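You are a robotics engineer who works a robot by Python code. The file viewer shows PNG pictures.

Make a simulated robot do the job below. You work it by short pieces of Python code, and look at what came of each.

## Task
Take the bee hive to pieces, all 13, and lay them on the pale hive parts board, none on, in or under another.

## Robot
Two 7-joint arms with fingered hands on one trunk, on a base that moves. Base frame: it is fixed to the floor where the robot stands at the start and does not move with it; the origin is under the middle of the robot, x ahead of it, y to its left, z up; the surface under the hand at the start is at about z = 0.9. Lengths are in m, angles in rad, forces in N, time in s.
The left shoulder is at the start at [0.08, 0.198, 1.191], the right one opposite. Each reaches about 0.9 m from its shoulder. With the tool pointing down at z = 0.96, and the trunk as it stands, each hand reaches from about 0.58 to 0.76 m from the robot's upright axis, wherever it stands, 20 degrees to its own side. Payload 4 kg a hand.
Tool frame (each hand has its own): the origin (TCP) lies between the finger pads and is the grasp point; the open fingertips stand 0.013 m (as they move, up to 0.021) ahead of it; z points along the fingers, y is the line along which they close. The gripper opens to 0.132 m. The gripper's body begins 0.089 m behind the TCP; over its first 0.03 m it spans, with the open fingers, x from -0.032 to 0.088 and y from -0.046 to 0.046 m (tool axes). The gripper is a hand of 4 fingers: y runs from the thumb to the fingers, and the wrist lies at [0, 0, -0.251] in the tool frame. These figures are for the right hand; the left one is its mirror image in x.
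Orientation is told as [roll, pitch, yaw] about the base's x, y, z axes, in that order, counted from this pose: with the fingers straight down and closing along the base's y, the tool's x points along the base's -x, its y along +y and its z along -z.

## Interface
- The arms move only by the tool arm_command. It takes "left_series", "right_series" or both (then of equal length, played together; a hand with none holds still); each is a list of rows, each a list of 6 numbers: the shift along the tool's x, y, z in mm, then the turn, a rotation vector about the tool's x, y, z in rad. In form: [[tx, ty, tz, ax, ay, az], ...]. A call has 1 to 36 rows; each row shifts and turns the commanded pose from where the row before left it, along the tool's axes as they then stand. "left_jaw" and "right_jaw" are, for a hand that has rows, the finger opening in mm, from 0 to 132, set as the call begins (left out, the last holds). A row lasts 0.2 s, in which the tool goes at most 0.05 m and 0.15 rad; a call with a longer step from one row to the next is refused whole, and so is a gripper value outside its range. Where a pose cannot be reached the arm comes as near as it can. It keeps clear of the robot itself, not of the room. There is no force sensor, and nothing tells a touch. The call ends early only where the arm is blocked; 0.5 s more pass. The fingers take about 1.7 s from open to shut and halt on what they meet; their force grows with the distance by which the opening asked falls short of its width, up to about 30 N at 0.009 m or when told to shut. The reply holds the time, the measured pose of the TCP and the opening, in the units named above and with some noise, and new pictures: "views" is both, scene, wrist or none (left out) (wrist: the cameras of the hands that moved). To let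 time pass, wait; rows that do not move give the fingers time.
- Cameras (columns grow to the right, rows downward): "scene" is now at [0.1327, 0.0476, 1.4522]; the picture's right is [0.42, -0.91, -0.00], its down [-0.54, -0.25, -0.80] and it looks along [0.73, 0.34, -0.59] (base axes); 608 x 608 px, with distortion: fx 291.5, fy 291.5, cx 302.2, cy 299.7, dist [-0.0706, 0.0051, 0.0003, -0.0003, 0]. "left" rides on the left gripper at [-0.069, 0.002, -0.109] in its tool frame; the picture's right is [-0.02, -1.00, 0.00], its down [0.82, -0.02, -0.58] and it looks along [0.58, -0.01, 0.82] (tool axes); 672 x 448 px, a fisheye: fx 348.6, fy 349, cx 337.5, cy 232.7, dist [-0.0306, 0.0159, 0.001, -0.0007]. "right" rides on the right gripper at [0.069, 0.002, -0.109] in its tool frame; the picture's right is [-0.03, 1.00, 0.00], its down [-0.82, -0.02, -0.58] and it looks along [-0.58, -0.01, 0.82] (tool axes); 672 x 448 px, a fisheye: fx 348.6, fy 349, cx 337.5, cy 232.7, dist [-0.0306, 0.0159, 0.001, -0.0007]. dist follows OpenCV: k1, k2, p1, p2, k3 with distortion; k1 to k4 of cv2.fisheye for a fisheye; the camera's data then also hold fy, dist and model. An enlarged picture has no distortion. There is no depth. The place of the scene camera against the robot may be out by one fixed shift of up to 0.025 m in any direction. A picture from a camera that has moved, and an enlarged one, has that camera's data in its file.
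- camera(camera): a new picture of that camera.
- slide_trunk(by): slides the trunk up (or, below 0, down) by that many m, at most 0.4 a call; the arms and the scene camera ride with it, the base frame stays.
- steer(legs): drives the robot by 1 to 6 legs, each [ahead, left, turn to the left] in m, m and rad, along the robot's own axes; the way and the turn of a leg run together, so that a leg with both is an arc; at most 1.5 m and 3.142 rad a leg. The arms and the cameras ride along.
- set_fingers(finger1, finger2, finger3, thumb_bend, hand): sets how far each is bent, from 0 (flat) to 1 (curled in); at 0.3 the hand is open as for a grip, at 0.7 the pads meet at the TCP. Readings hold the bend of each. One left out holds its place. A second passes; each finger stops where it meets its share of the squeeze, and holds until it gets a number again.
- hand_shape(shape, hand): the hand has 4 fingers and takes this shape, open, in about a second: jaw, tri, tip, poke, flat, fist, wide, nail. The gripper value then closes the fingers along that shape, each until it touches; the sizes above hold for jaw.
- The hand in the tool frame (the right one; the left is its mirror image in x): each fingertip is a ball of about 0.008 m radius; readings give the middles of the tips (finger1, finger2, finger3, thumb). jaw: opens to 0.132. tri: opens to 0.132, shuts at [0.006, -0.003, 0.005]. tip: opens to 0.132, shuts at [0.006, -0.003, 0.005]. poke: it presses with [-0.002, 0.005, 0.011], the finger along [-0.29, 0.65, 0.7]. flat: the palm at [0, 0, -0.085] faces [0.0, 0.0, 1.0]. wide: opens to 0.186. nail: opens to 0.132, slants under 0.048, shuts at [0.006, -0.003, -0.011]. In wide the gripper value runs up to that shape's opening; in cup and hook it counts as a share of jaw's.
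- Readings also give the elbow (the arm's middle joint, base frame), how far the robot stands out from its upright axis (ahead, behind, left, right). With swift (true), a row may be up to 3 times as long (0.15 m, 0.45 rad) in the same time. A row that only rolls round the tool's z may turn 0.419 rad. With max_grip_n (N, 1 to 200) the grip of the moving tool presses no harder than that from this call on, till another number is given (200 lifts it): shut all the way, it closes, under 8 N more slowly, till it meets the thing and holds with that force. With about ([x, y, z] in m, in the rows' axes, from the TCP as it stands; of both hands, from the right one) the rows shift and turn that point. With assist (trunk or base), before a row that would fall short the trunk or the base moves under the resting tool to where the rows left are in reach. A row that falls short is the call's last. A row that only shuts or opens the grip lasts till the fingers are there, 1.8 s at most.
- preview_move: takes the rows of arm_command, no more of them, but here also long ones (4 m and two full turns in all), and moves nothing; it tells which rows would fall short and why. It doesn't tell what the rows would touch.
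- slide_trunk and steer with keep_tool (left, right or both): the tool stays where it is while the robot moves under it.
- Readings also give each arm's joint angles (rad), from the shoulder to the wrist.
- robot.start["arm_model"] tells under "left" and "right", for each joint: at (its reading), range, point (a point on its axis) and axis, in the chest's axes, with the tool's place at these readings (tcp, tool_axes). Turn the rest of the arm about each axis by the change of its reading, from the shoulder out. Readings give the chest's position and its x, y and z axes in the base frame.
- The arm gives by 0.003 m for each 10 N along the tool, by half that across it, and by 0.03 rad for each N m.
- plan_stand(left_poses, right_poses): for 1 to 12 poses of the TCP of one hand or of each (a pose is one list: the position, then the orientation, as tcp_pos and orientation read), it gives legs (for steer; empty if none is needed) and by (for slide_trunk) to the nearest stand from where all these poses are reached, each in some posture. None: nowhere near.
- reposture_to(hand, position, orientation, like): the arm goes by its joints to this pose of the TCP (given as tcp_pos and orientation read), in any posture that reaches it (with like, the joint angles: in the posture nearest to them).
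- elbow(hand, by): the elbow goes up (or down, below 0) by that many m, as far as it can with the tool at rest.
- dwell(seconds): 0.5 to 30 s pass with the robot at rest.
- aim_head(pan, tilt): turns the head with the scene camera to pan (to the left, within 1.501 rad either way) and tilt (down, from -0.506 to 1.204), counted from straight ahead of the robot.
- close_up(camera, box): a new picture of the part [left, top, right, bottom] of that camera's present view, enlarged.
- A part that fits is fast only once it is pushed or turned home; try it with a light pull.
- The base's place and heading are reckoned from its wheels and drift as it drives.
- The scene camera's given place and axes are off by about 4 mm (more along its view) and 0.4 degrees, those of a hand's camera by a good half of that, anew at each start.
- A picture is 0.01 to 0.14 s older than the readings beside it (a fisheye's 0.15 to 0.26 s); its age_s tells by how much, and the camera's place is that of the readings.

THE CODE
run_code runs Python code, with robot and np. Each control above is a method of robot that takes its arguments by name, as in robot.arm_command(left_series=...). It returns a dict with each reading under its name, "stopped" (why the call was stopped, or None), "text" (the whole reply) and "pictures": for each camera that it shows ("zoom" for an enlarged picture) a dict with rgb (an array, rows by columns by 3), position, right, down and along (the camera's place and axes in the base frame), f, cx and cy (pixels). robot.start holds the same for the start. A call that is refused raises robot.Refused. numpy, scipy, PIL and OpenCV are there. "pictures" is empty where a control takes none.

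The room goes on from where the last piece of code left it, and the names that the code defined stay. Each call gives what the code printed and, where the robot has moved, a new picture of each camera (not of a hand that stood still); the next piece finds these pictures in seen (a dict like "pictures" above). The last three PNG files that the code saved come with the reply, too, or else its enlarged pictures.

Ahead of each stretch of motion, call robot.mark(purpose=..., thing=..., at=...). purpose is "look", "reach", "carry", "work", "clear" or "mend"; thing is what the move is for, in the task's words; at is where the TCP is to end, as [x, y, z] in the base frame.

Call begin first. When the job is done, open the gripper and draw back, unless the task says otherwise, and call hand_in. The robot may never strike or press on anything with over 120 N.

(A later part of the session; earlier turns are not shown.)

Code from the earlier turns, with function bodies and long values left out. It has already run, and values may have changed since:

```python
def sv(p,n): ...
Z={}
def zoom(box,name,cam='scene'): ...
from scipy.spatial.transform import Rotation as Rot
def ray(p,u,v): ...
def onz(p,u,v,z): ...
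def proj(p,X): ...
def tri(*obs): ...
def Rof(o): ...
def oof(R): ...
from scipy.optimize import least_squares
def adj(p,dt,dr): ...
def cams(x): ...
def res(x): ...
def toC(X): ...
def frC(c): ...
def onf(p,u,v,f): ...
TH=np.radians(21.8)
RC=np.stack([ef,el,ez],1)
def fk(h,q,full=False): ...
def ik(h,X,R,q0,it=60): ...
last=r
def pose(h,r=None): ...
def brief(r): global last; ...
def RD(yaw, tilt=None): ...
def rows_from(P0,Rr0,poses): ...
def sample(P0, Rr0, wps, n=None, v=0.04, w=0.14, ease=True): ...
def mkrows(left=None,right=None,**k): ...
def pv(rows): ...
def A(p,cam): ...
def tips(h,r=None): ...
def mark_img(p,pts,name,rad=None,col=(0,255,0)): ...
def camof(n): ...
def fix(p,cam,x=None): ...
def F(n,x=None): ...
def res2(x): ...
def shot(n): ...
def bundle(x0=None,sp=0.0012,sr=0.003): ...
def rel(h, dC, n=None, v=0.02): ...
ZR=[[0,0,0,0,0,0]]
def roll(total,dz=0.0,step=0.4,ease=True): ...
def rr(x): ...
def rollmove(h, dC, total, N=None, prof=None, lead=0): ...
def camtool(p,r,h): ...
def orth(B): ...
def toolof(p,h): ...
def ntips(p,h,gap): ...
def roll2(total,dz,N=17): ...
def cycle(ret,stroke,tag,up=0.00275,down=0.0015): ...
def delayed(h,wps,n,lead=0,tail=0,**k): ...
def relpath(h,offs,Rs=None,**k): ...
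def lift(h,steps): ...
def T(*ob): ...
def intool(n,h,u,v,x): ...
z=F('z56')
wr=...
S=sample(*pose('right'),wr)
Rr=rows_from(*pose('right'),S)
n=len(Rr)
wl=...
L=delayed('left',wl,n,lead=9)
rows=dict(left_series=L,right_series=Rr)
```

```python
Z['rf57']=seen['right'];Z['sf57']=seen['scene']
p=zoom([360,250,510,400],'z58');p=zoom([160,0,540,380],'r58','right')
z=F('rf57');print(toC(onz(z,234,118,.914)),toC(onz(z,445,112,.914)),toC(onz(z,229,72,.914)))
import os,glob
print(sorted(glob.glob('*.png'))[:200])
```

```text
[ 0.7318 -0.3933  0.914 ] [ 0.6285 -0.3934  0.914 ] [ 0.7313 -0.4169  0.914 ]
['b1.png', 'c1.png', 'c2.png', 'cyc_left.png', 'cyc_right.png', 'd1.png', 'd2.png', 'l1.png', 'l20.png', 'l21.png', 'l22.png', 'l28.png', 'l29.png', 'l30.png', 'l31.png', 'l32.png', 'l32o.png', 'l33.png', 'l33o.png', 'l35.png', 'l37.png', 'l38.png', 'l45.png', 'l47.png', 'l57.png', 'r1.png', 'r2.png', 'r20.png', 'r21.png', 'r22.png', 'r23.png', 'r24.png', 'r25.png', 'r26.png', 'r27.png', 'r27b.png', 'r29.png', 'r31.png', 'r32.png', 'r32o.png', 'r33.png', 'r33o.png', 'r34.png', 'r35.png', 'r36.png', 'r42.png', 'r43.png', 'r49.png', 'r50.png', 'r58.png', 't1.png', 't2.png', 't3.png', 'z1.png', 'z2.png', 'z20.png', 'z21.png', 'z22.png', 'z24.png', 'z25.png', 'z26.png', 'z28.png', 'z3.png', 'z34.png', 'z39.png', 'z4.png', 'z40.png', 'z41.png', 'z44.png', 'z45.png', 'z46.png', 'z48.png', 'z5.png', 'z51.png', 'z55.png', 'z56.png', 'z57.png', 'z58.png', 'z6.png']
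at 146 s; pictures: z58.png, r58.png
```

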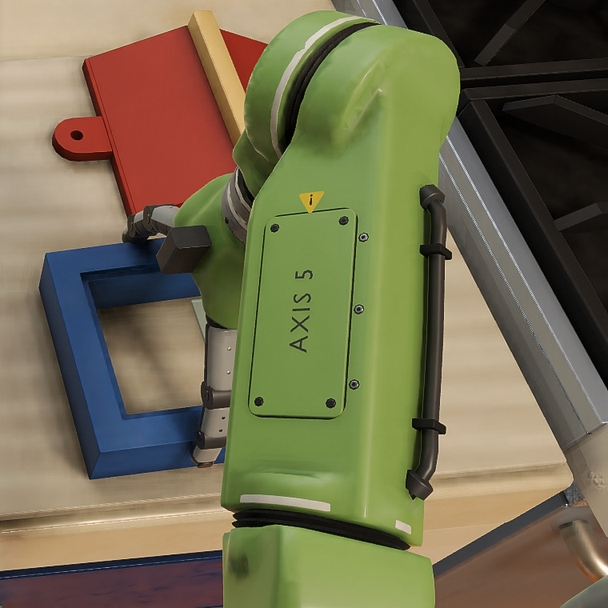

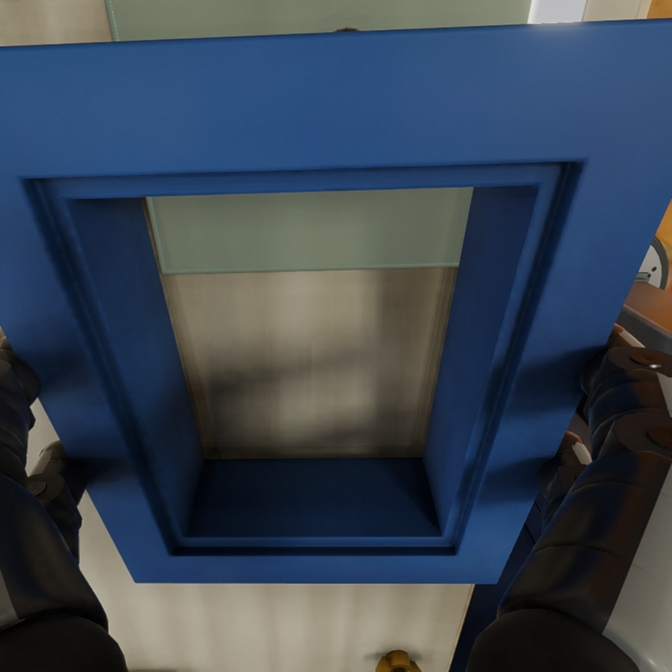

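```python
def pnp(n,uv,obj,x0):
    p=F(n);rs=[ray(p,u,v) for u,v in uv]
    def f(x):
        R=Rot.from_rotvec(x[3:]).as_matrix();return np.concatenate([np.cross(frC(x[:3]+R@np.array(o_))-o,d) for o_,(o,d) in zip(obj,rs)])
    s=least_squares(f,x0);return s.x,np.abs(s.fun).max()
BOX=[(.0745,-.0845,0),(-.0745,-.0845,0),(-.0745,.0845,0),(.0745,.0845,0)]
x,e=pnp('rf57',[(96,29),(573,11),(471,343),(214,343)],BOX,[.68,-.36,.96,0,0,0]);print(x[:3],np.degrees(x[3:]),e,toC(toolof(Z['rf57'],'right')[0]))
x,e=pnp('rf56',[(102,28),(555,9),(471,356),(208,357)],BOX,[.88,.02,1.15,0,0,0]);print(x[:3],np.degrees(x[3:]),e,toC(toolof(Z['rf56'],'right')[0]))
print(last['right_fingertips'],last['right_bend'])
print(toC(onz(F('r58'),346,29,.926)),toC(onz(F('r58'),163,274,.914)),toC(onz(F('r58'),110,20,.914)))
```

```text
[ 0.6817 -0.3636  0.9697] [-5.4459  0.8564 -0.2404] 0.0004956305454711513 [ 0.6819 -0.3635  0.9629]
[0.8763 0.0227 1.1492] [0.4154 0.729  0.1564] 0.0006624257804085393 [0.8746 0.0225 1.1412]
[[0.0177, 0.0814, 0.0002], [-0.0177, 0.0817, 0.0], [-0.0182, -0.0794, 0.0016], [0.0189, -0.0801, 0.0015]] [0.24, 0.24, 0.25, 0.31]
[ 0.6686 -0.4549  0.926 ] [ 0.7326 -0.3927  0.914 ] [ 0.7322 -0.4606  0.914 ]
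at 146 s; pictures: none, as the robot has not moved
```

```python
robot.mark(purpose='mend',thing='blue box: off the shifted pane, to a free place on the board',at=list(frC([0.68,-0.293,0.954])))
p,R=pose('right');R1=Rot.from_rotvec(RC@np.radians([5.6,0,0])).as_matrix()@R
Rr=lift('right',[5,6,7])+rows_from(p,R,sample(p,R,[(p+frC([0,0.006,0.012]),R1,0.012),(p+frC([0,0.045,0.012]),R1,0.018),(p+frC([0,0.0705,0.0]),R1,0.016)]))
brief(robot.arm_command(right_series=Rr));print(last['right_fingertips'])
p=zoom([360,250,510,400],'z59')
```

```text
t 149.2 stopped None chest [ 0.2657 -0.0467  1.421 ]
  left [0.9404 0.0766 1.0613] rp [0.0, -0.004] yawC -90.2 gap 0.0263 q [-0.117, 0.798, 0.562, 0.363, 0.738, -2.131, 0.855]
  right [ 0.6796 -0.294   0.9717] rp [0.007, -0.1] yawC 89.8 gap 0.1404 q [0.206, -0.588, 1.279, 1.159, 2.342, 2.388, -1.079]
  !! ["right joints allow a turn about the tool's z of: [4.363, -1.396]"]
[[0.0177, 0.0814, 0.0002], [-0.0177, 0.0817, 0.0], [-0.0182, -0.0794, 0.0016], [0.0181, -0.0796, 0.0014]]
at 149 s; pictures: scene, right, z59.png
```

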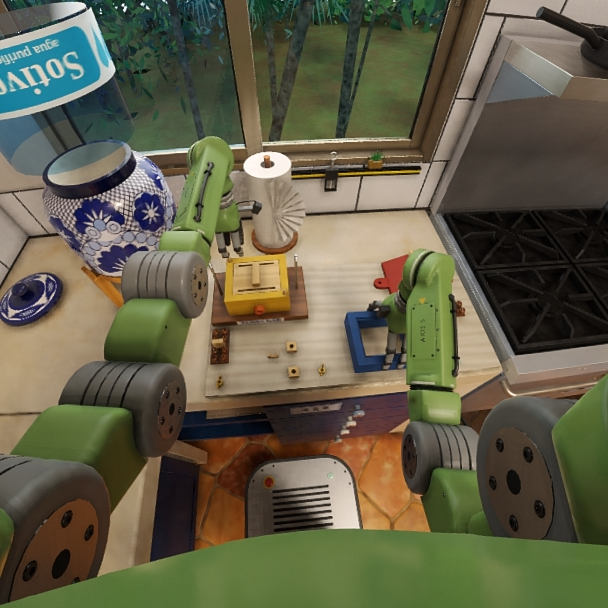

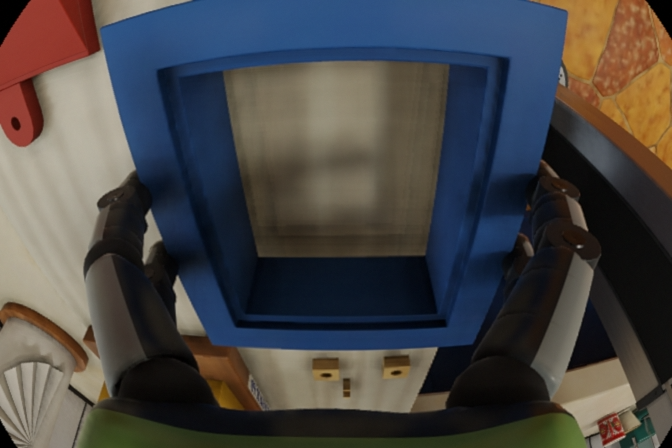

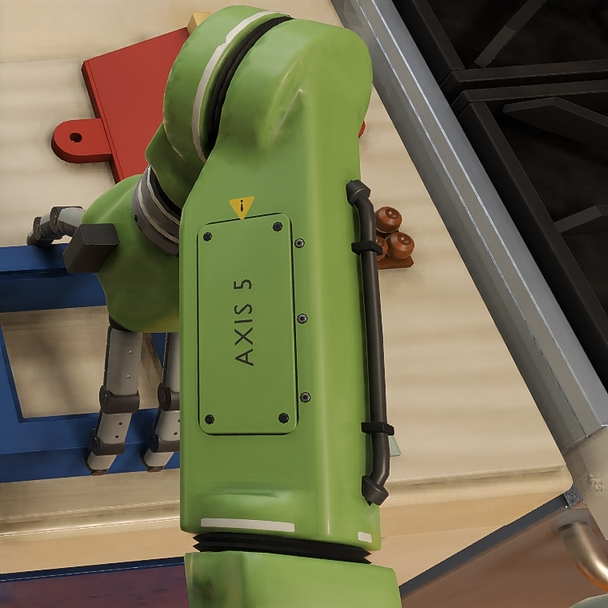

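```python
Z['rf59']=seen['right']
print('pane FR',toC(onz(F('z59'),401,452,.914)))
x,e=pnp('rf59',[(100,27),(567,11),(471,346),(213,346)],BOX,[.68,-.3,.97,0,0,0]);print(x[:3],np.degrees(x[3:]),e,toC(toolof(Z['rf59'],'right')[0]))
p=zoom([220,60,460,300],'l59','left');tl=toC(toolof(p,'left')[0]);print('left tool',tl)
print('dowel',T(('l57',326,416),('z57',154,195)),toC(onz(F('l57'),328,384,1.008)),toC(toolof(Z['l57'],'left')[0]))
print(np.linalg.norm(onz(F('l57'),303,408,1.02)-onz(F('l57'),350,408,1.02)))
z=F('z57');print('FR dowel',toC(onz(z,489,412,1.008)),toC(onf(z,488,387,0.8147)))
for n,(u,v) in {'yBL':(137,202),'yBR':(492,176),'yFR':(516,430),'yFL':(124,461),'dBL':(178,231),'dBR':(453,210),'dFR':(467,394),'dFL':(174,419)}.items(): print(n,toC(onz(z,u,v,1.008)))
print('bar',T(('l57',514,78),('z57',292,232)),toC(onz(z,297,354,1.024)),toC(onz(z,341,351,1.024)),toC(onz(z,335,229,1.024)))
```

```text
pane FR [ 0.6077 -0.5018  0.914 ]
[ 0.6799 -0.2933  0.9796] [ 2.5458  1.3473 -0.3591] 0.0005678292665652826 [ 0.6798 -0.2926  0.9732]
left tool [0.942  0.0752 1.063 ]
dowel [0.9409 0.0952 1.022  0.0009] [0.9403 0.0944 1.008 ] [0.9403 0.0751 1.0616]
0.009547054575922486
FR dowel [ 0.8136 -0.0507  1.008 ] [ 0.8147 -0.0511  1.025 ]
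yBL [0.9509 0.1073 1.008 ]
yBR [ 0.9512 -0.0614  1.008 ]
yFR [ 0.8029 -0.0617  1.008 ]
yFL [0.8031 0.1064 1.008 ]
dBL [0.9308 0.0874 1.008 ]
dBR [ 0.9315 -0.0416  1.008 ]
dFR [ 0.8241 -0.0418  1.008 ]
dFL [0.8231 0.0858 1.008 ]
bar [0.9122 0.0318 1.0226 0.0004] [0.8411 0.0303 1.024 ] [0.8409 0.0112 1.024 ] [0.911  0.0125 1.024 ]
at 149 s; pictures: l59.png
```

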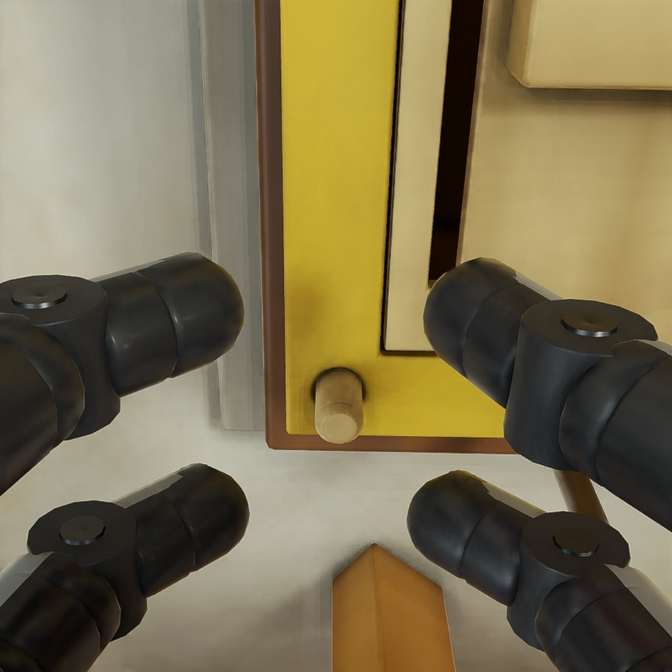

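```python
robot.mark(purpose='carry',thing='blue box onto the board; left hand to the back dowel',at=list(frC([0.68,-0.293,0.953])))
p,R=pose('right');R1=Rot.from_rotvec(RC@np.radians([-2.5,-1.0,0])).as_matrix()@R
Rr=rows_from(p,R,sample(p,R,[(p+frC([0,0,-0.008]),R1,0.006),(p+frC([0,0,-0.0195]),R1,0.005)],n=5))
L=relpath('left',[[-0.0017,0.0013,-0.02,0.014],[-0.0017,0.0013,-0.040,0.01]],n=5)
brief(robot.arm_command(left_series=L,right_series=Rr))
p=zoom([250,140,430,320],'l60','left')
```

```text
t 150.6 stopped None chest [ 0.2645 -0.0476  1.4206]
  left [0.9389 0.077  1.0214] rp [0.001, -0.001] yawC -90.2 gap 0.0262 q [-0.115, 0.794, 0.471, 0.382, 0.674, -2.019, 0.791]
  right [ 0.6792 -0.2924  0.9549] rp [-0.014, -0.058] yawC 89.8 gap 0.1452 q [0.18, -0.588, 1.204, 1.208, 2.37, 2.288, -1.0]
  !! ["left joints allow a turn about the tool's z of: [3.84, -2.269]", "right joints allow a turn about the tool's z of: [4.363, -1.396]"]
at 151 s; pictures: scene, right, left, l60.png
```

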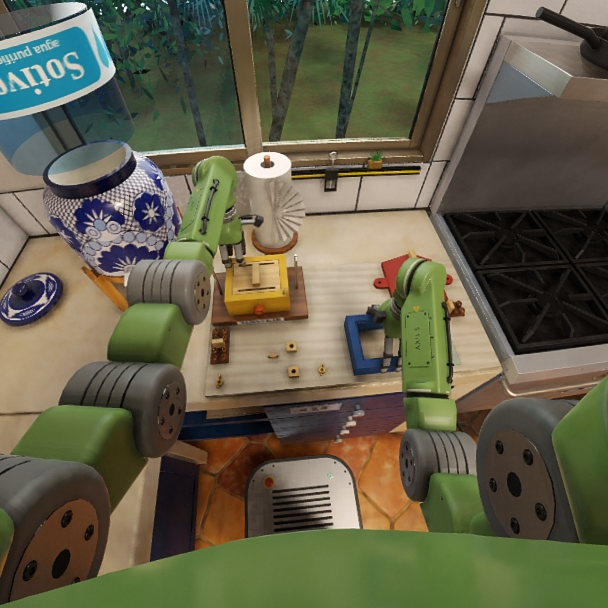

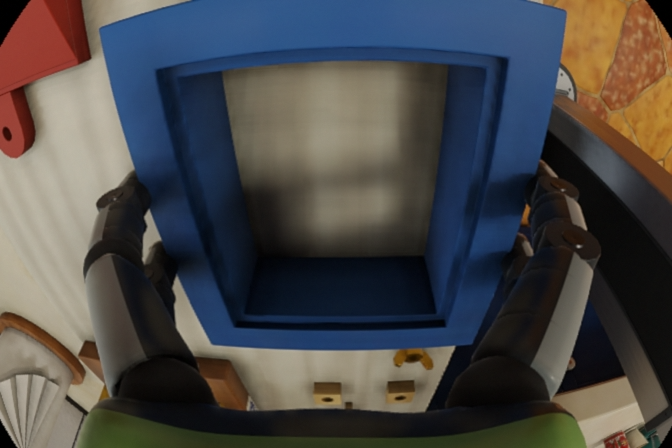

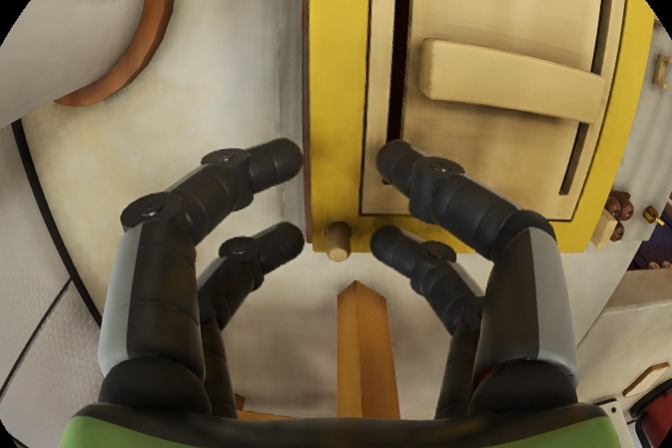

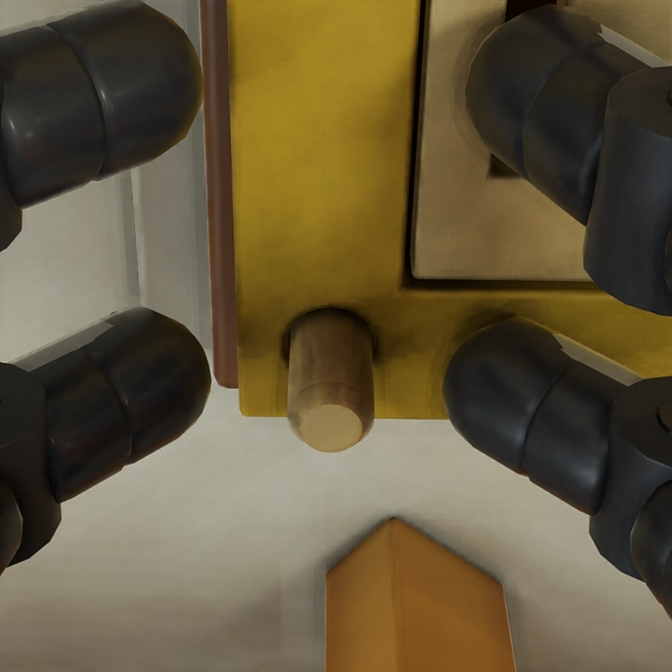

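```python
dw=toC(onz(F('l60'),331,345,1.008));dt=toC(onz(F('l60'),330,427,1.023));tl=toC(toolof(Z['l60'],'left')[0]);print(dw,dt,tl)
dl=float(np.clip((dw[1]+dt[1])/2-0.018-tl[1],-0.002,0.002));print(dl)
robot.mark(purpose='work',thing='back left dowel: pinch and pull out; let go of the blue box',at=list(frC([0.94,0.077,1.022])))
brief(robot.arm_command(left_series=rel('left',[0,dl,0],1)+ZR*3,right_series=ZR*4,left_jaw=0,right_jaw=180,max_grip_n=14));print(last['left_fingertips'])
p=zoom([250,140,430,320],'l61','left')
```

```text
[0.9396 0.0951 1.008 ] [0.9396 0.0957 1.023 ] [0.9402 0.0755 1.0221]
0.0018500760287095963
t 151.9 stopped None chest [ 0.2644 -0.0474  1.4205]
  left [0.939  0.0788 1.0229] rp [0.001, -0.003] yawC -90.2 gap 0.001 q [-0.113, 0.791, 0.475, 0.384, 0.675, -2.021, 0.789]
  right [ 0.6803 -0.2917  0.9549] rp [-0.013, -0.058] yawC 89.8 gap 0.1821 q [0.178, -0.581, 1.203, 1.201, 2.37, 2.29, -0.998]
  !! ["left joints allow a turn about the tool's z of: [3.84, -2.269]", "right joints allow a turn about the tool's z of: [4.363, -1.396]"]
[[-0.0185, 0.0087, 0.006], [0.0181, 0.0128, 0.0048], [0.0184, -0.0136, 0.0047], [-0.0192, -0.0061, 0.0062]]
at 152 s; pictures: scene, right, left, l61.png
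```

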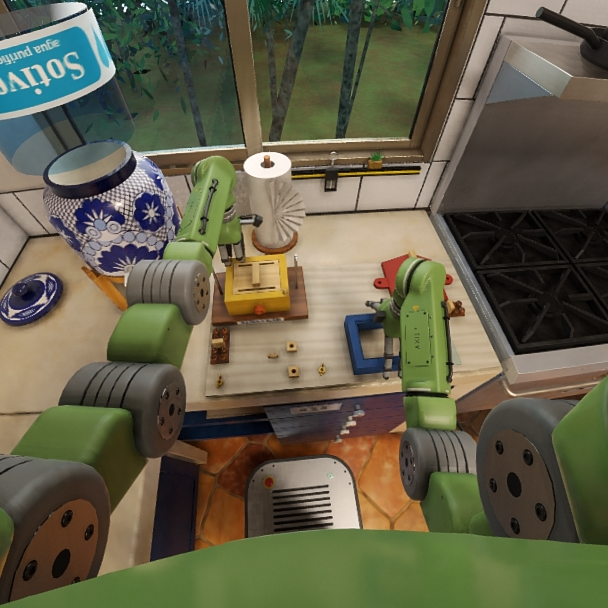

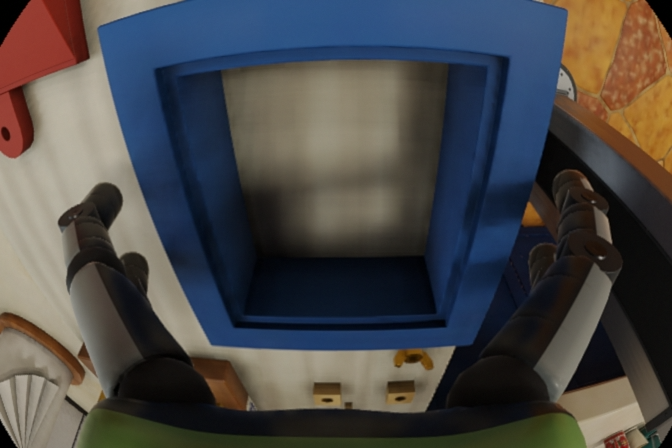

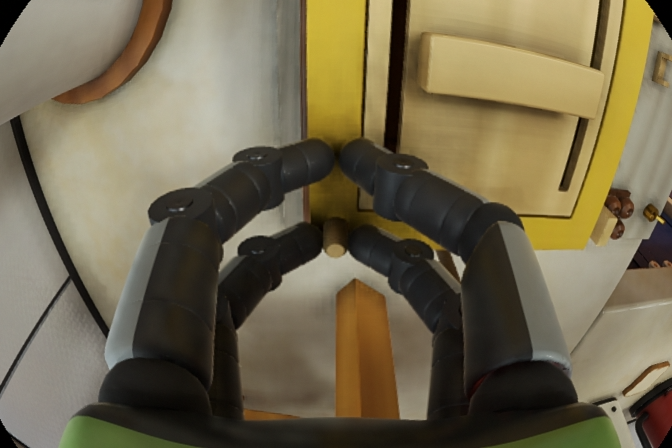

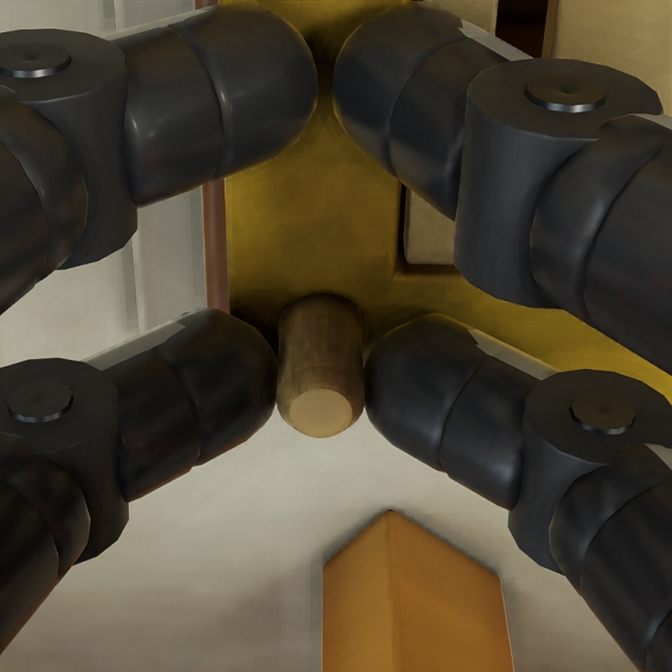

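```python
L=lift('left',[2,3,5,7,9,10,6])
Rr=delayed('right',[(frC([0.68,-0.292,1.0]),RD(90),0.02),(frC([0.71,-0.27,1.06]),RD(100),0.025)],7);print(len(Rr))
brief(robot.arm_command(left_series=L,right_series=Rr));print(last['left_fingertips'])
p=zoom([250,140,430,320],'l62','left');p=zoom([205,225,265,285],'z62')
```

```text
7
t 154.5 stopped None chest [ 0.2647 -0.0464  1.4187]
  left [0.9373 0.0796 1.0616] rp [0.001, -0.003] yawC -90.2 gap 0.0 q [-0.112, 0.766, 0.618, 0.351, 0.749, -2.149, 0.862]
  right [ 0.7084 -0.2706  1.058 ] rp [-0.001, 0.004] yawC 99.9 gap 0.1781 q [0.061, -0.559, 1.574, 0.981, 2.035, 2.648, -1.344]
  !! ["left joints allow a turn about the tool's z of: [4.014, -2.094]", "right joints allow a turn about the tool's z of: [4.538, -1.745]"]
[[-0.0189, 0.0047, 0.0041], [0.0184, 0.0096, 0.0035], [0.018, -0.009, 0.0045], [-0.0195, -0.0043, 0.0042]]
at 154 s; pictures: scene, right, left, l62.png, z62.png
```

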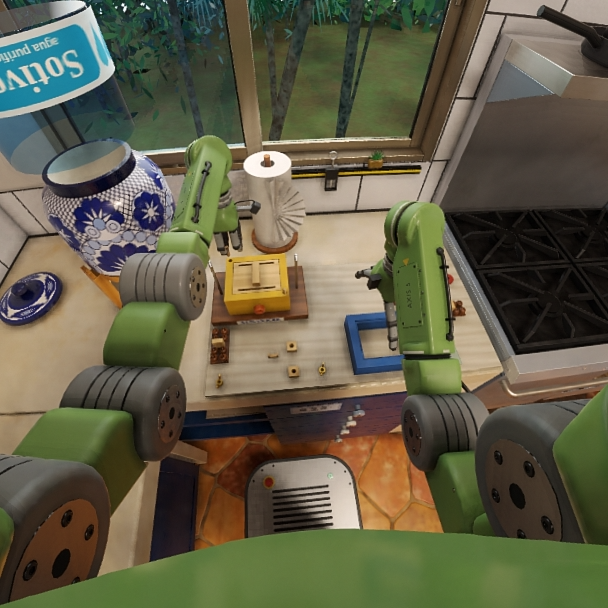

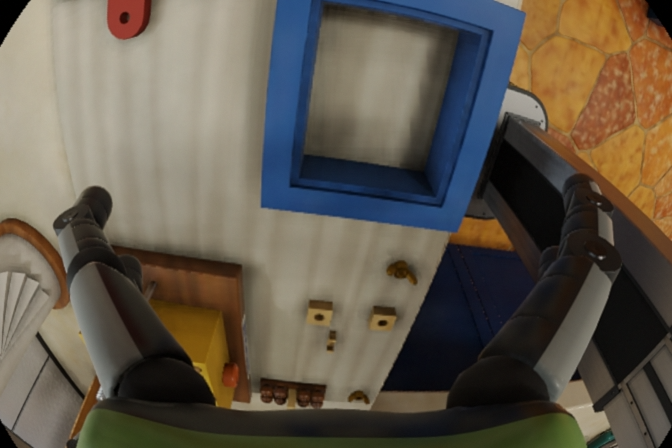

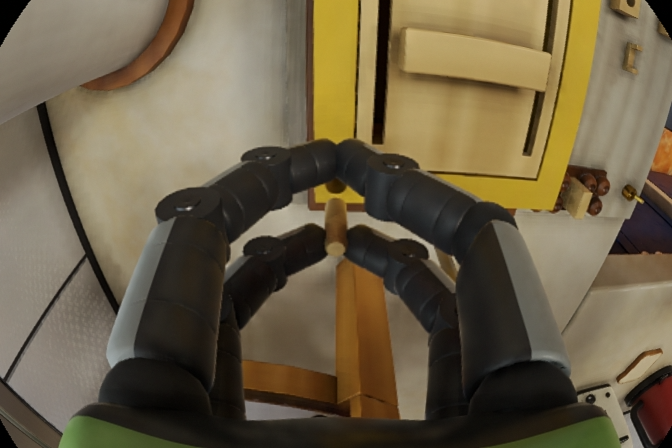

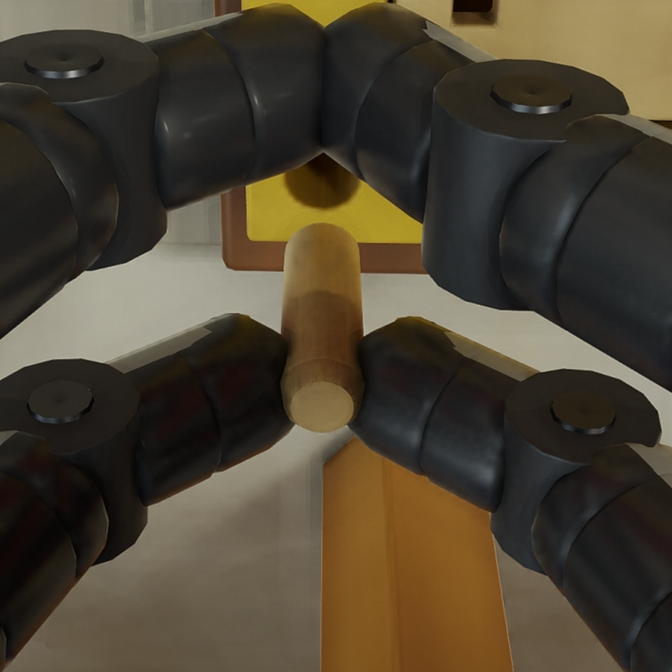

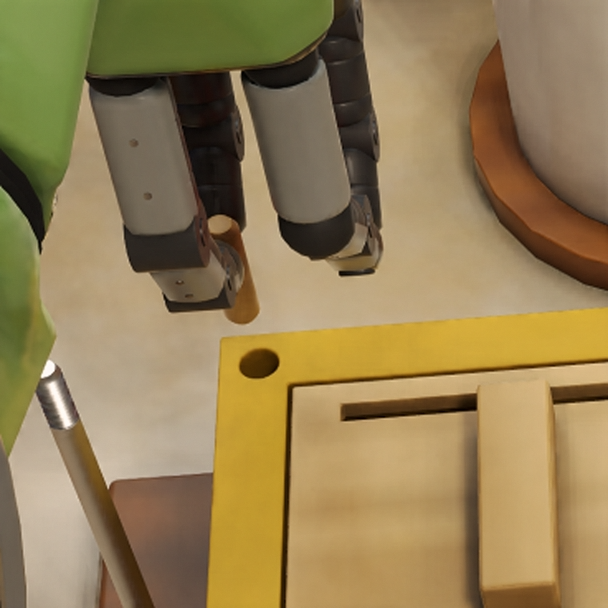

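```python
a=T(('l62',322,407),('z62',221,223));b=T(('l62',322,250),('z62',243,312));tl=toC(toolof(Z['l62'],'left')[0]);print(a,b,tl,np.linalg.norm(a[:3]-b[:3]))
zt=0.9113+(tl[2]-b[2]);print(zt)
wl=[(frC([0.87,0.075,1.085]),RD(-90)),(frC([0.76,0.068,1.07]),RD(-90)),(frC([0.655,0.059,1.0]),RD(-90)),(frC([0.637,0.057,zt+0.024]),RD(-90),0.025),(frC([0.637,0.057,zt+0.008]),RD(-90),0.009)]
L=rows_from(*pose('left'),sample(*pose('left'),wl));n=len(L)
wr=[(frC([0.80,-0.20,1.12]),RD(130)),(frC([0.865,-0.05,1.125]),RD(168)),(frC([0.877,0.0215,1.095]),RD(180),0.025)]
Rr=delayed('right',wr,n,lead=max(0,n-13));print(n,len(Rr))
rows=dict(left_series=L,right_series=Rr);t=pv(rows)
```

```text
[0.9391 0.0941 1.0649 0.0004] [0.9394 0.0954 1.0295 0.0006] [0.9386 0.077  1.0631] 0.03541122345329936
0.9448574435057837
12 12
preview {'left_series': 12, 'right_series': 12} every row is in reach
left fingertips at the last pose, as now bent (base frame): [[0.582, 0.275, 0.951], [0.573, 0.31, 0.951], [0.555, 0.303, 0.95], [0.574, 0.27, 0.951]]
right fingertips at the last pose, as now bent (base frame): [[0.859, 0.262, 1.106], [0.826, 0.248, 1.107], [0.753, 0.431, 1.106], [0.787, 0.445, 1.108]]
at 154 s; pictures: scene
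```

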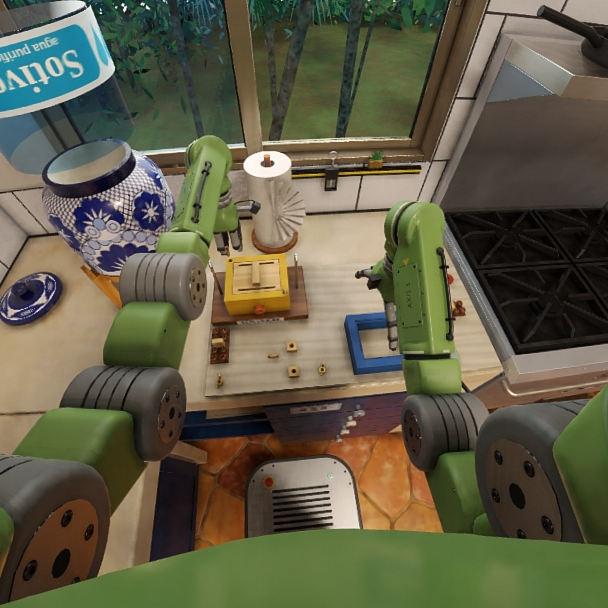

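```python
import re,ast
def cmdoff(h):
    t=robot.preview_move(**{h+'_series':ZR})['text'];m=re.search(h+r' fingertips at the last pose.*?: (\[\[.*?\]\])',t)
    P=np.array(ast.literal_eval(m.group(1)));return toC((P-tips(h)).mean(0))
ol=cmdoff('left');orr=cmdoff('right');print(ol,orr)
zt=0.912+(tl[2]-b[2]);Rv=RD(-90,[-1.5,0,0])
wl=[(frC([0.87,0.075,1.085]),RD(-90)),(frC([0.76,0.068,1.07]),RD(-90)),(frC([0.655,0.059,1.0]),Rv),(frC(np.array([0.637,0.057,zt+0.02])-ol),Rv,0.025),(frC(np.array([0.637,0.057,zt-0.0005])-ol),Rv,0.007)]
L=rows_from(*pose('left'),sample(*pose('left'),wl,n=17));n=len(L)
wr[-1]=(frC(np.array([0.877,0.0215,1.095])-orr),RD(180),0.025)
Rr=delayed('right',wr,n,lead=4);print(n,len(Rr))
rows=dict(left_series=L,right_series=Rr);t=pv(rows)
if 'every row' in t:
    robot.mark(purpose='carry',thing='back left dowel to the hive parts board; right hand to the divider',at=list(frC([0.637,0.057,zt])))
    brief(robot.arm_command(**rows,right_jaw=38));print(last['right_fingertips'])
    p=zoom([250,140,430,320],'l63','left')
```

```text
[0.0009 0.0006 0.0012] [0.0008 0.0008 0.001 ]
17 17
preview {'left_series': 17, 'right_series': 17} every row is in reach
left fingertips at the last pose, as now bent (base frame): [[0.582, 0.274, 0.943], [0.572, 0.309, 0.942], [0.555, 0.302, 0.941], [0.573, 0.27, 0.943]]
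right fingertips at the last pose, as now bent (base frame): [[0.859, 0.261, 1.105], [0.826, 0.247, 1.106], [0.752, 0.43, 1.105], [0.787, 0.444, 1.107]]
t 159.1 stopped None chest [ 0.2644 -0.0468  1.4096]
  left [0.6362 0.0579 0.9455] rp [-0.008, -0.022] yawC -89.9 gap 0.0 q [-0.284, -0.801, 1.367, 1.215, 0.815, -2.227, 1.089]
  right [0.8764 0.0226 1.0948] rp [-0.002, -0.002] yawC -179.8 gap 0.0387 q [-0.468, 0.803, 0.721, 0.253, 2.354, 2.22, -1.899]
  !! ["left joints allow a turn about the tool's z of: [4.363, -2.094]", "right joints allow a turn about the tool's z of: [5.061, -1.222]"]
[[0.018, 0.0267, 0.0048], [-0.0183, 0.0278, 0.0054], [-0.0177, -0.0282, 0.0048], [0.0189, -0.0267, 0.0052]]
at 159 s; pictures: scene, right, left, l63.png
```

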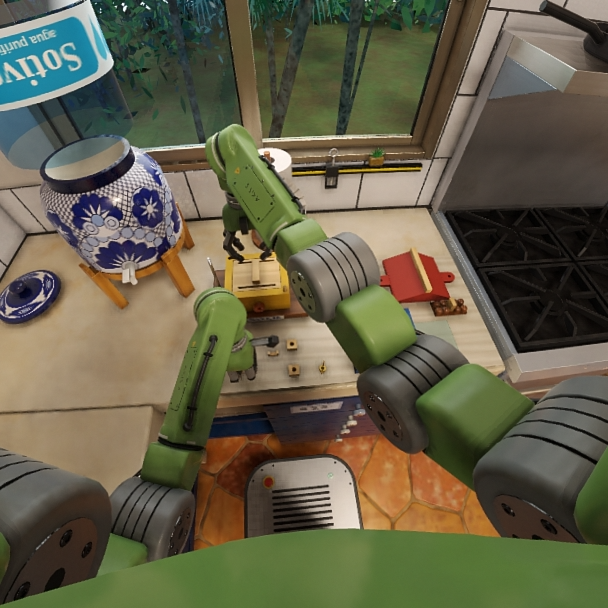

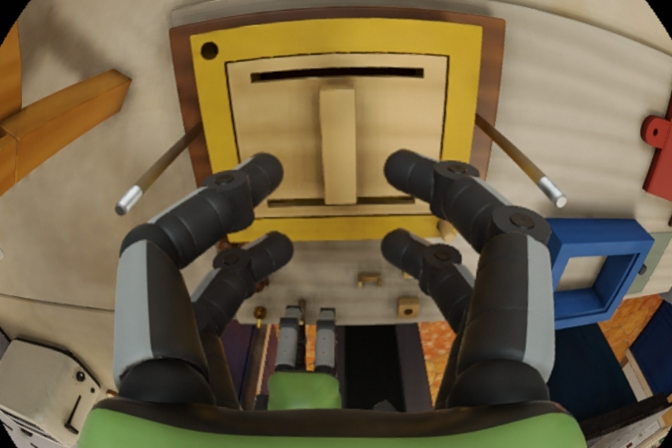

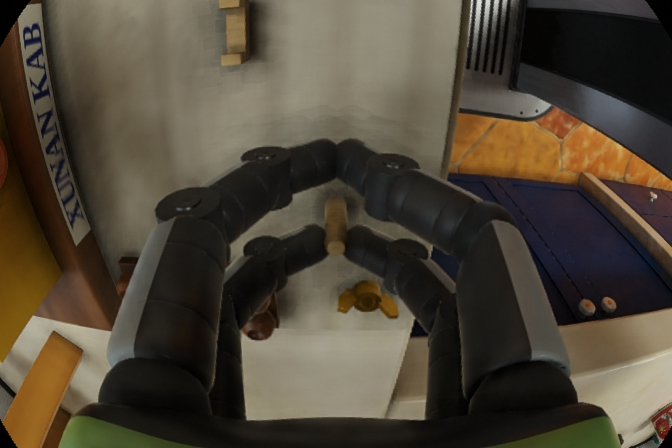

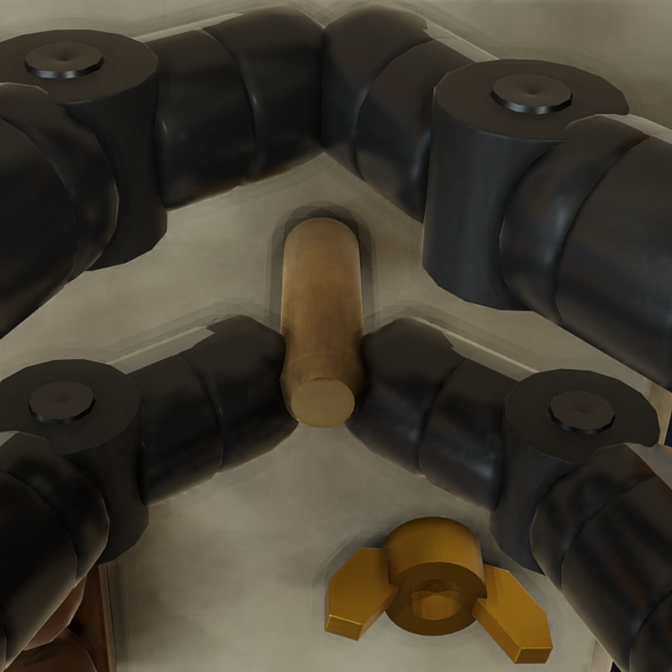

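```python
Z['rf63']=seen['right'];z=F('rf63');cs=np.array([toC(onz(z,u,v,1.0235)) for u,v in [(320,89),(354,88),(356,204),(326,204)]]);print(cs,cs.mean(0))
tool=toC(toolof(Z['rf63'],'right')[0]);d=np.r_[cs.mean(0)[:2],1.0228]-tool;print(tool,d)
if np.abs(d[:2]).max()<0.006:
    robot.mark(purpose='reach',thing='divider of the bee hive; let go of the dowel',at=list(frC(tool+d)))
    Rr=relpath('right',[[d[0],d[1],d[2]*0.55,0.02],[d[0],d[1],d[2],0.012]]);n=len(Rr)
    brief(robot.arm_command(left_series=lift('left',[-0.4])+ZR*(n-1),right_series=Rr,left_jaw=26))
    p=zoom([250,140,430,320],'l64','left')
    brief(robot.arm_command(left_series=lift('left',[6,12,14,14,8]),right_series=ZR*5,right_jaw=0,max_grip_n=25));print(last['right_fingertips'])
```

```text
[[0.9119 0.03   1.0235]
 [0.912  0.012  1.0235]
 [0.84   0.0113 1.0235]
 [0.8404 0.0298 1.0235]] [0.8761 0.0208 1.0235]
[0.8762 0.0219 1.0958] [-0.0001 -0.0011 -0.073 ]
t 161.0 stopped None chest [ 0.2644 -0.0453  1.4114]
  left [0.6362 0.0577 0.945 ] rp [-0.008, -0.022] yawC -89.9 gap 0.0273 q [-0.284, -0.808, 1.375, 1.199, 0.803, -2.206, 1.075]
  right [0.8754 0.0213 1.0216] rp [-0.002, -0.002] yawC -179.8 gap 0.0387 q [-0.464, 0.761, 0.576, 0.312, 2.47, 2.025, -1.789]
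  !! ["left joints allow a turn about the tool's z of: [4.538, -1.92]", "right joints allow a turn about the tool's z of: [4.887, -1.222]"]
t 162.5 stopped None chest [ 0.2636 -0.0464  1.4153]
  left [0.6373 0.0572 1.0001] rp [-0.003, -0.023] yawC -89.9 gap 0.0273 q [-0.284, -0.874, 1.536, 1.206, 0.915, -2.374, 1.19]
  right [0.8754 0.0212 1.0216] rp [-0.002, -0.002] yawC -179.9 gap 0.02 q [-0.464, 0.763, 0.574, 0.302, 2.478, 2.007, -1.778]
  !! ["left joints allow a turn about the tool's z of: [4.538, -1.92]", "right joints allow a turn about the tool's z of: [4.887, -1.222]"]
[[0.0177, 0.0153, 0.005], [-0.0182, 0.0144, 0.0057], [-0.018, -0.0171, 0.005], [0.0182, -0.0182, 0.0037]]
at 162 s; pictures: scene, right, left, l64.png
```

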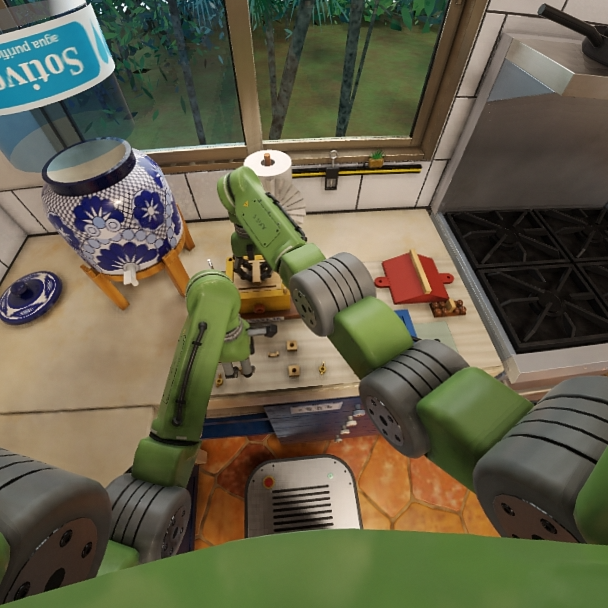

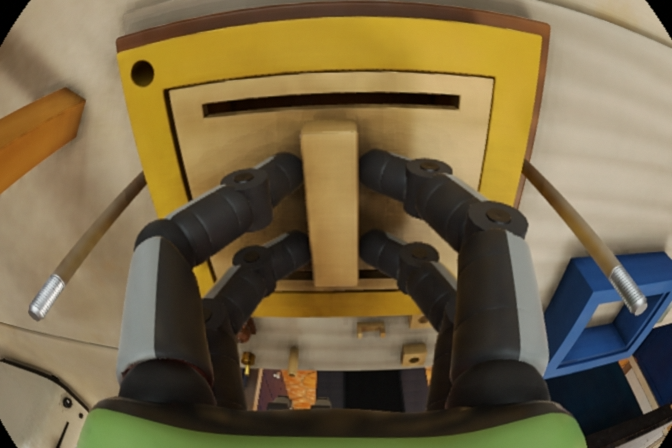

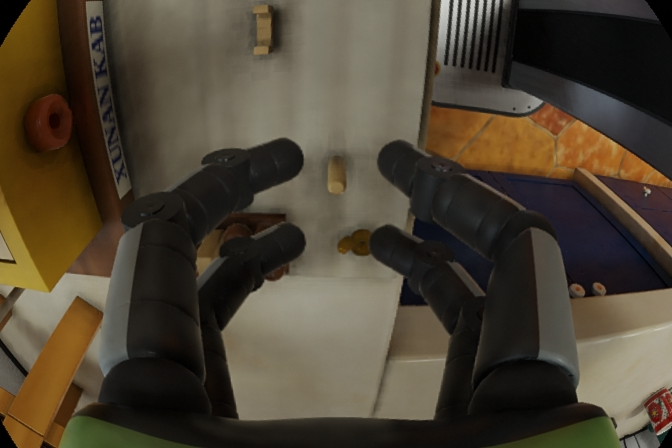

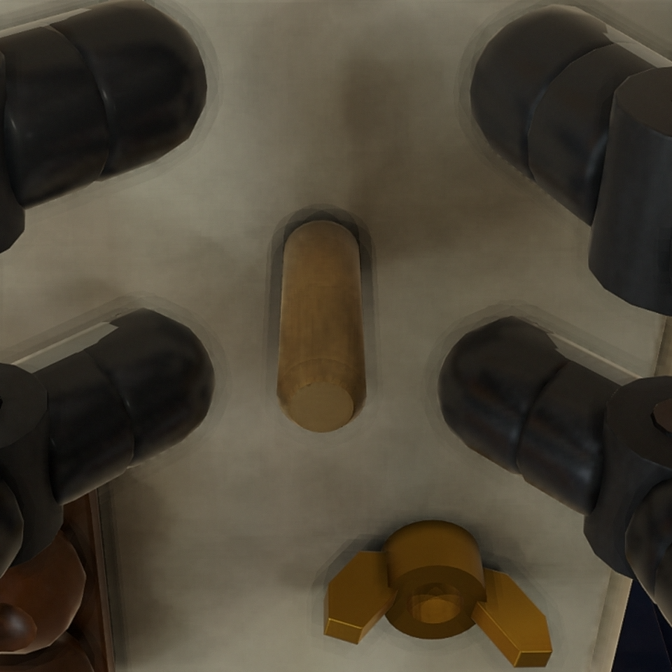

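```python
robot.mark(purpose='carry',thing='divider to the hive parts board',at=list(frC([0.714,-0.139,0.933])))
brief(robot.arm_command(right_series=lift('right',[3,6,10,16,20,20,16,8])));print(last['right_fingertips'])
p=zoom([205,215,315,325],'z65')
```

```text
t 164.6 stopped None chest [ 0.2649 -0.0468  1.4116]
  left [0.6373 0.0572 0.9998] rp [-0.004, -0.023] yawC -89.9 gap 0.0273 q [-0.286, -0.88, 1.552, 1.203, 0.925, -2.386, 1.199]
  right [0.8774 0.0203 1.1207] rp [-0.002, -0.002] yawC -179.8 gap 0.0184 q [-0.463, 0.824, 0.756, 0.239, 2.311, 2.288, -1.948]
  !! ["right joints allow a turn about the tool's z of: [5.236, -1.047]"]
[[0.0172, 0.0142, 0.0038], [-0.0178, 0.0143, 0.0039], [-0.0174, -0.0164, 0.0033], [0.0182, -0.0155, 0.0039]]
at 165 s; pictures: scene, right, z65.png
```

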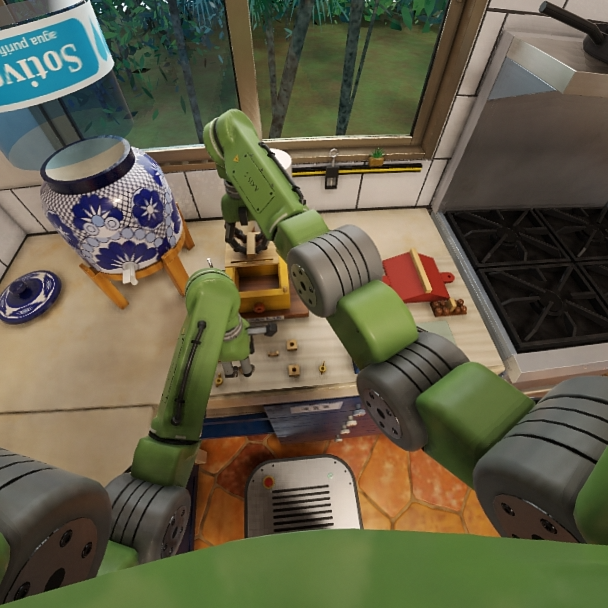

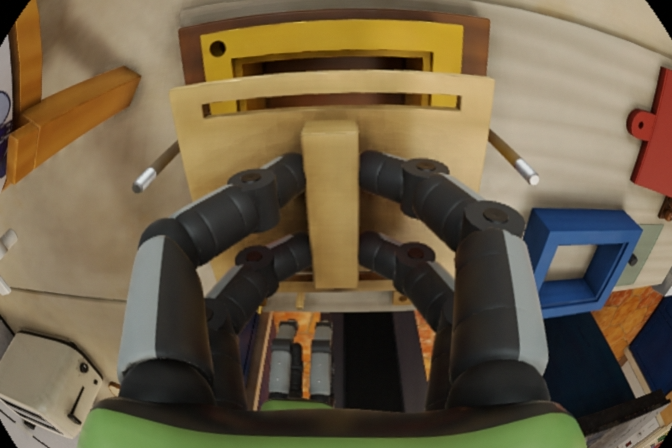

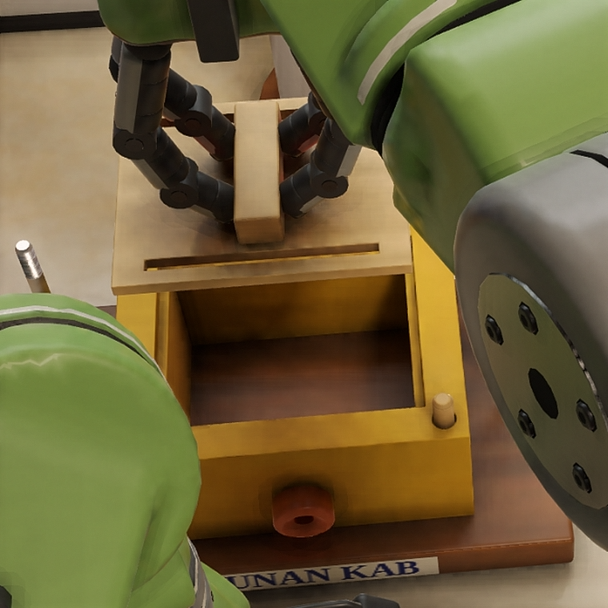

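```python
z=F('z65');print(toC(onf(z,112,295,0.8245)),toC(onf(z,413,274,0.8245)),toC(onf(z,112,287,0.8245)))
Z['rf65']=seen['right'];z=F('rf65');tool=toC(toolof(Z['rf65'],'right')[0]);print(tool,toC(onz(z,170,88,1.107)),toC(onz(z,494,78,1.107)))
print('blue',toC(onz(z,532,208,.961)),toC(onz(z,619,210,.961)))
zb_=toC(onf(F('z65'),413,274,0.8245))[2];zt=0.912+tool[2]-zb_;print(zt)
orr=cmdoff('right');print(orr)
wr=[(frC([0.845,-0.09,1.12]),RD(165),0.035),(frC([0.775,-0.145,1.09]),RD(125),0.035),(frC([0.722,-0.142,1.0]),RD(93),0.03),(frC(np.array([0.714,-0.139,zt+0.024])-orr),RD(90),0.02),(frC(np.array([0.714,-0.139,zt+0.0])-orr),RD(90),0.008)]
S=sample(*pose('right'),wr);Rr=rows_from(*pose('right'),S);n=len(Rr);print(np.array([np.r_[toC(p),np.degrees(oof(R)[2]-TH)] for p,R in S]))
wl=[(frC([0.69,0.06,1.045]),RD(-45)),(frC([0.775,0.035,1.065]),RD(0))]
L=delayed('left',wl,n,lead=n-14);print(n,len(L))
rows=dict(left_series=L,right_series=Rr);t=pv(rows)
```

```text
[0.8245 0.0847 1.1044] [ 0.8245 -0.0428  1.1036] [0.8245 0.0836 1.1095]
[0.8777 0.0206 1.1215] [0.9321 0.0843 1.107 ] [ 0.9321 -0.0414  1.107 ]
blue [ 0.784  -0.1756  0.961 ] [ 0.783  -0.3115  0.961 ]
0.9298645279307878
[-0.001   0.0004  0.    ]
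[[   0.8731   -0.0001    1.1207 -182.0805]
 [   0.8631   -0.0377    1.1205 -186.598 ]
 [   0.8528   -0.0693    1.1203 -191.1154]
 [   0.8438   -0.0928    1.1199 -196.0987]
 [   0.8329   -0.1103    1.1178  156.0585]
 [   0.8188   -0.1242    1.1133  148.2158]
 [   0.8032   -0.1346    1.1068  140.3731]
 [   0.7879   -0.1415    1.0987  132.5303]
 [   0.7745   -0.1451    1.0896  124.6876]
 [   0.7604   -0.146     1.074   116.8449]
 [   0.7447   -0.1454    1.0506  109.0021]
 [   0.7308   -0.1438    1.0245  101.1594]
 [   0.7222   -0.1421    1.0008   93.3167]
 [   0.718    -0.1405    0.9792   91.7961]
 [   0.7153   -0.1395    0.9598   90.5415]
 [   0.715    -0.1394    0.9475   90.    ]
 [   0.715    -0.1394    0.9377   90.    ]
 [   0.715    -0.1394    0.9313   90.    ]
 [   0.715    -0.1394    0.9298   90.    ]]
19 19
preview {'left_series': 19, 'right_series': 19} every row is in reach
left fingertips at the last pose, as now bent (base frame): [[0.714, 0.345, 1.06], [0.681, 0.332, 1.06], [0.696, 0.293, 1.06], [0.731, 0.307, 1.06]]
right fingertips at the last pose, as now bent (base frame): [[0.709, 0.114, 0.926], [0.695, 0.148, 0.926], [0.723, 0.159, 0.926], [0.736, 0.125, 0.926]]
at 165 s; pictures: scene
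```

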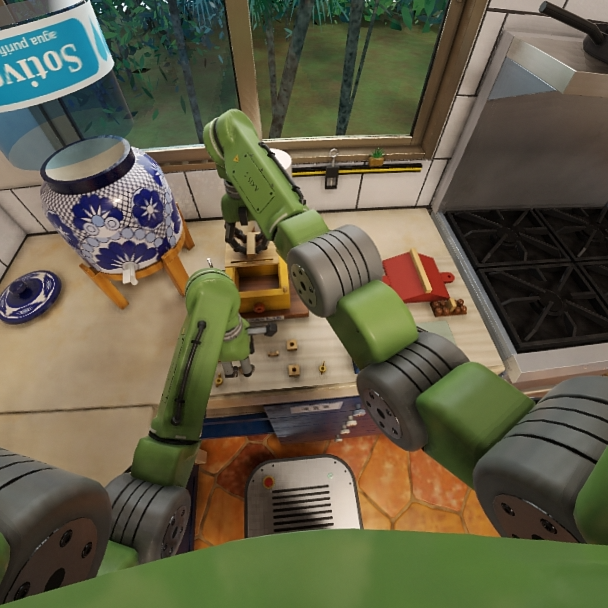

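```python
e1=toC(onz(F('rf65'),532,208,.912));e2=toC(onz(F('rf65'),554,229,.961));print(e1,e2)
if e2[1]<-0.2:
    brief(robot.arm_command(**rows,left_jaw=44))
    p=zoom([200,20,480,300],'l66','left');p=zoom([205,235,315,345],'z66')
```

```text
[ 0.7541 -0.2102  0.912 ] [ 0.7572 -0.2148  0.961 ]
t 168.9 stopped None chest [ 0.2635 -0.0468  1.4012]
  left [0.7725 0.0341 1.0664] rp [-0.002, 0.003] yawC -0.1 gap 0.0443 q [-0.258, -0.157, 1.613, 0.45, 0.951, -2.454, 2.782]
  right [ 0.7137 -0.1407  0.9325] rp [-0.002, 0.004] yawC 89.9 gap 0.0189 q [-0.283, -0.365, 1.117, 1.058, 2.316, 2.271, -0.541]
  !! ["left joints allow a turn about the tool's z of: [6.109, -0.175]", "right joints allow a turn about the tool's z of: [3.665, -2.618]"]
at 169 s; pictures: scene, right, left, l66.png, z66.png
```

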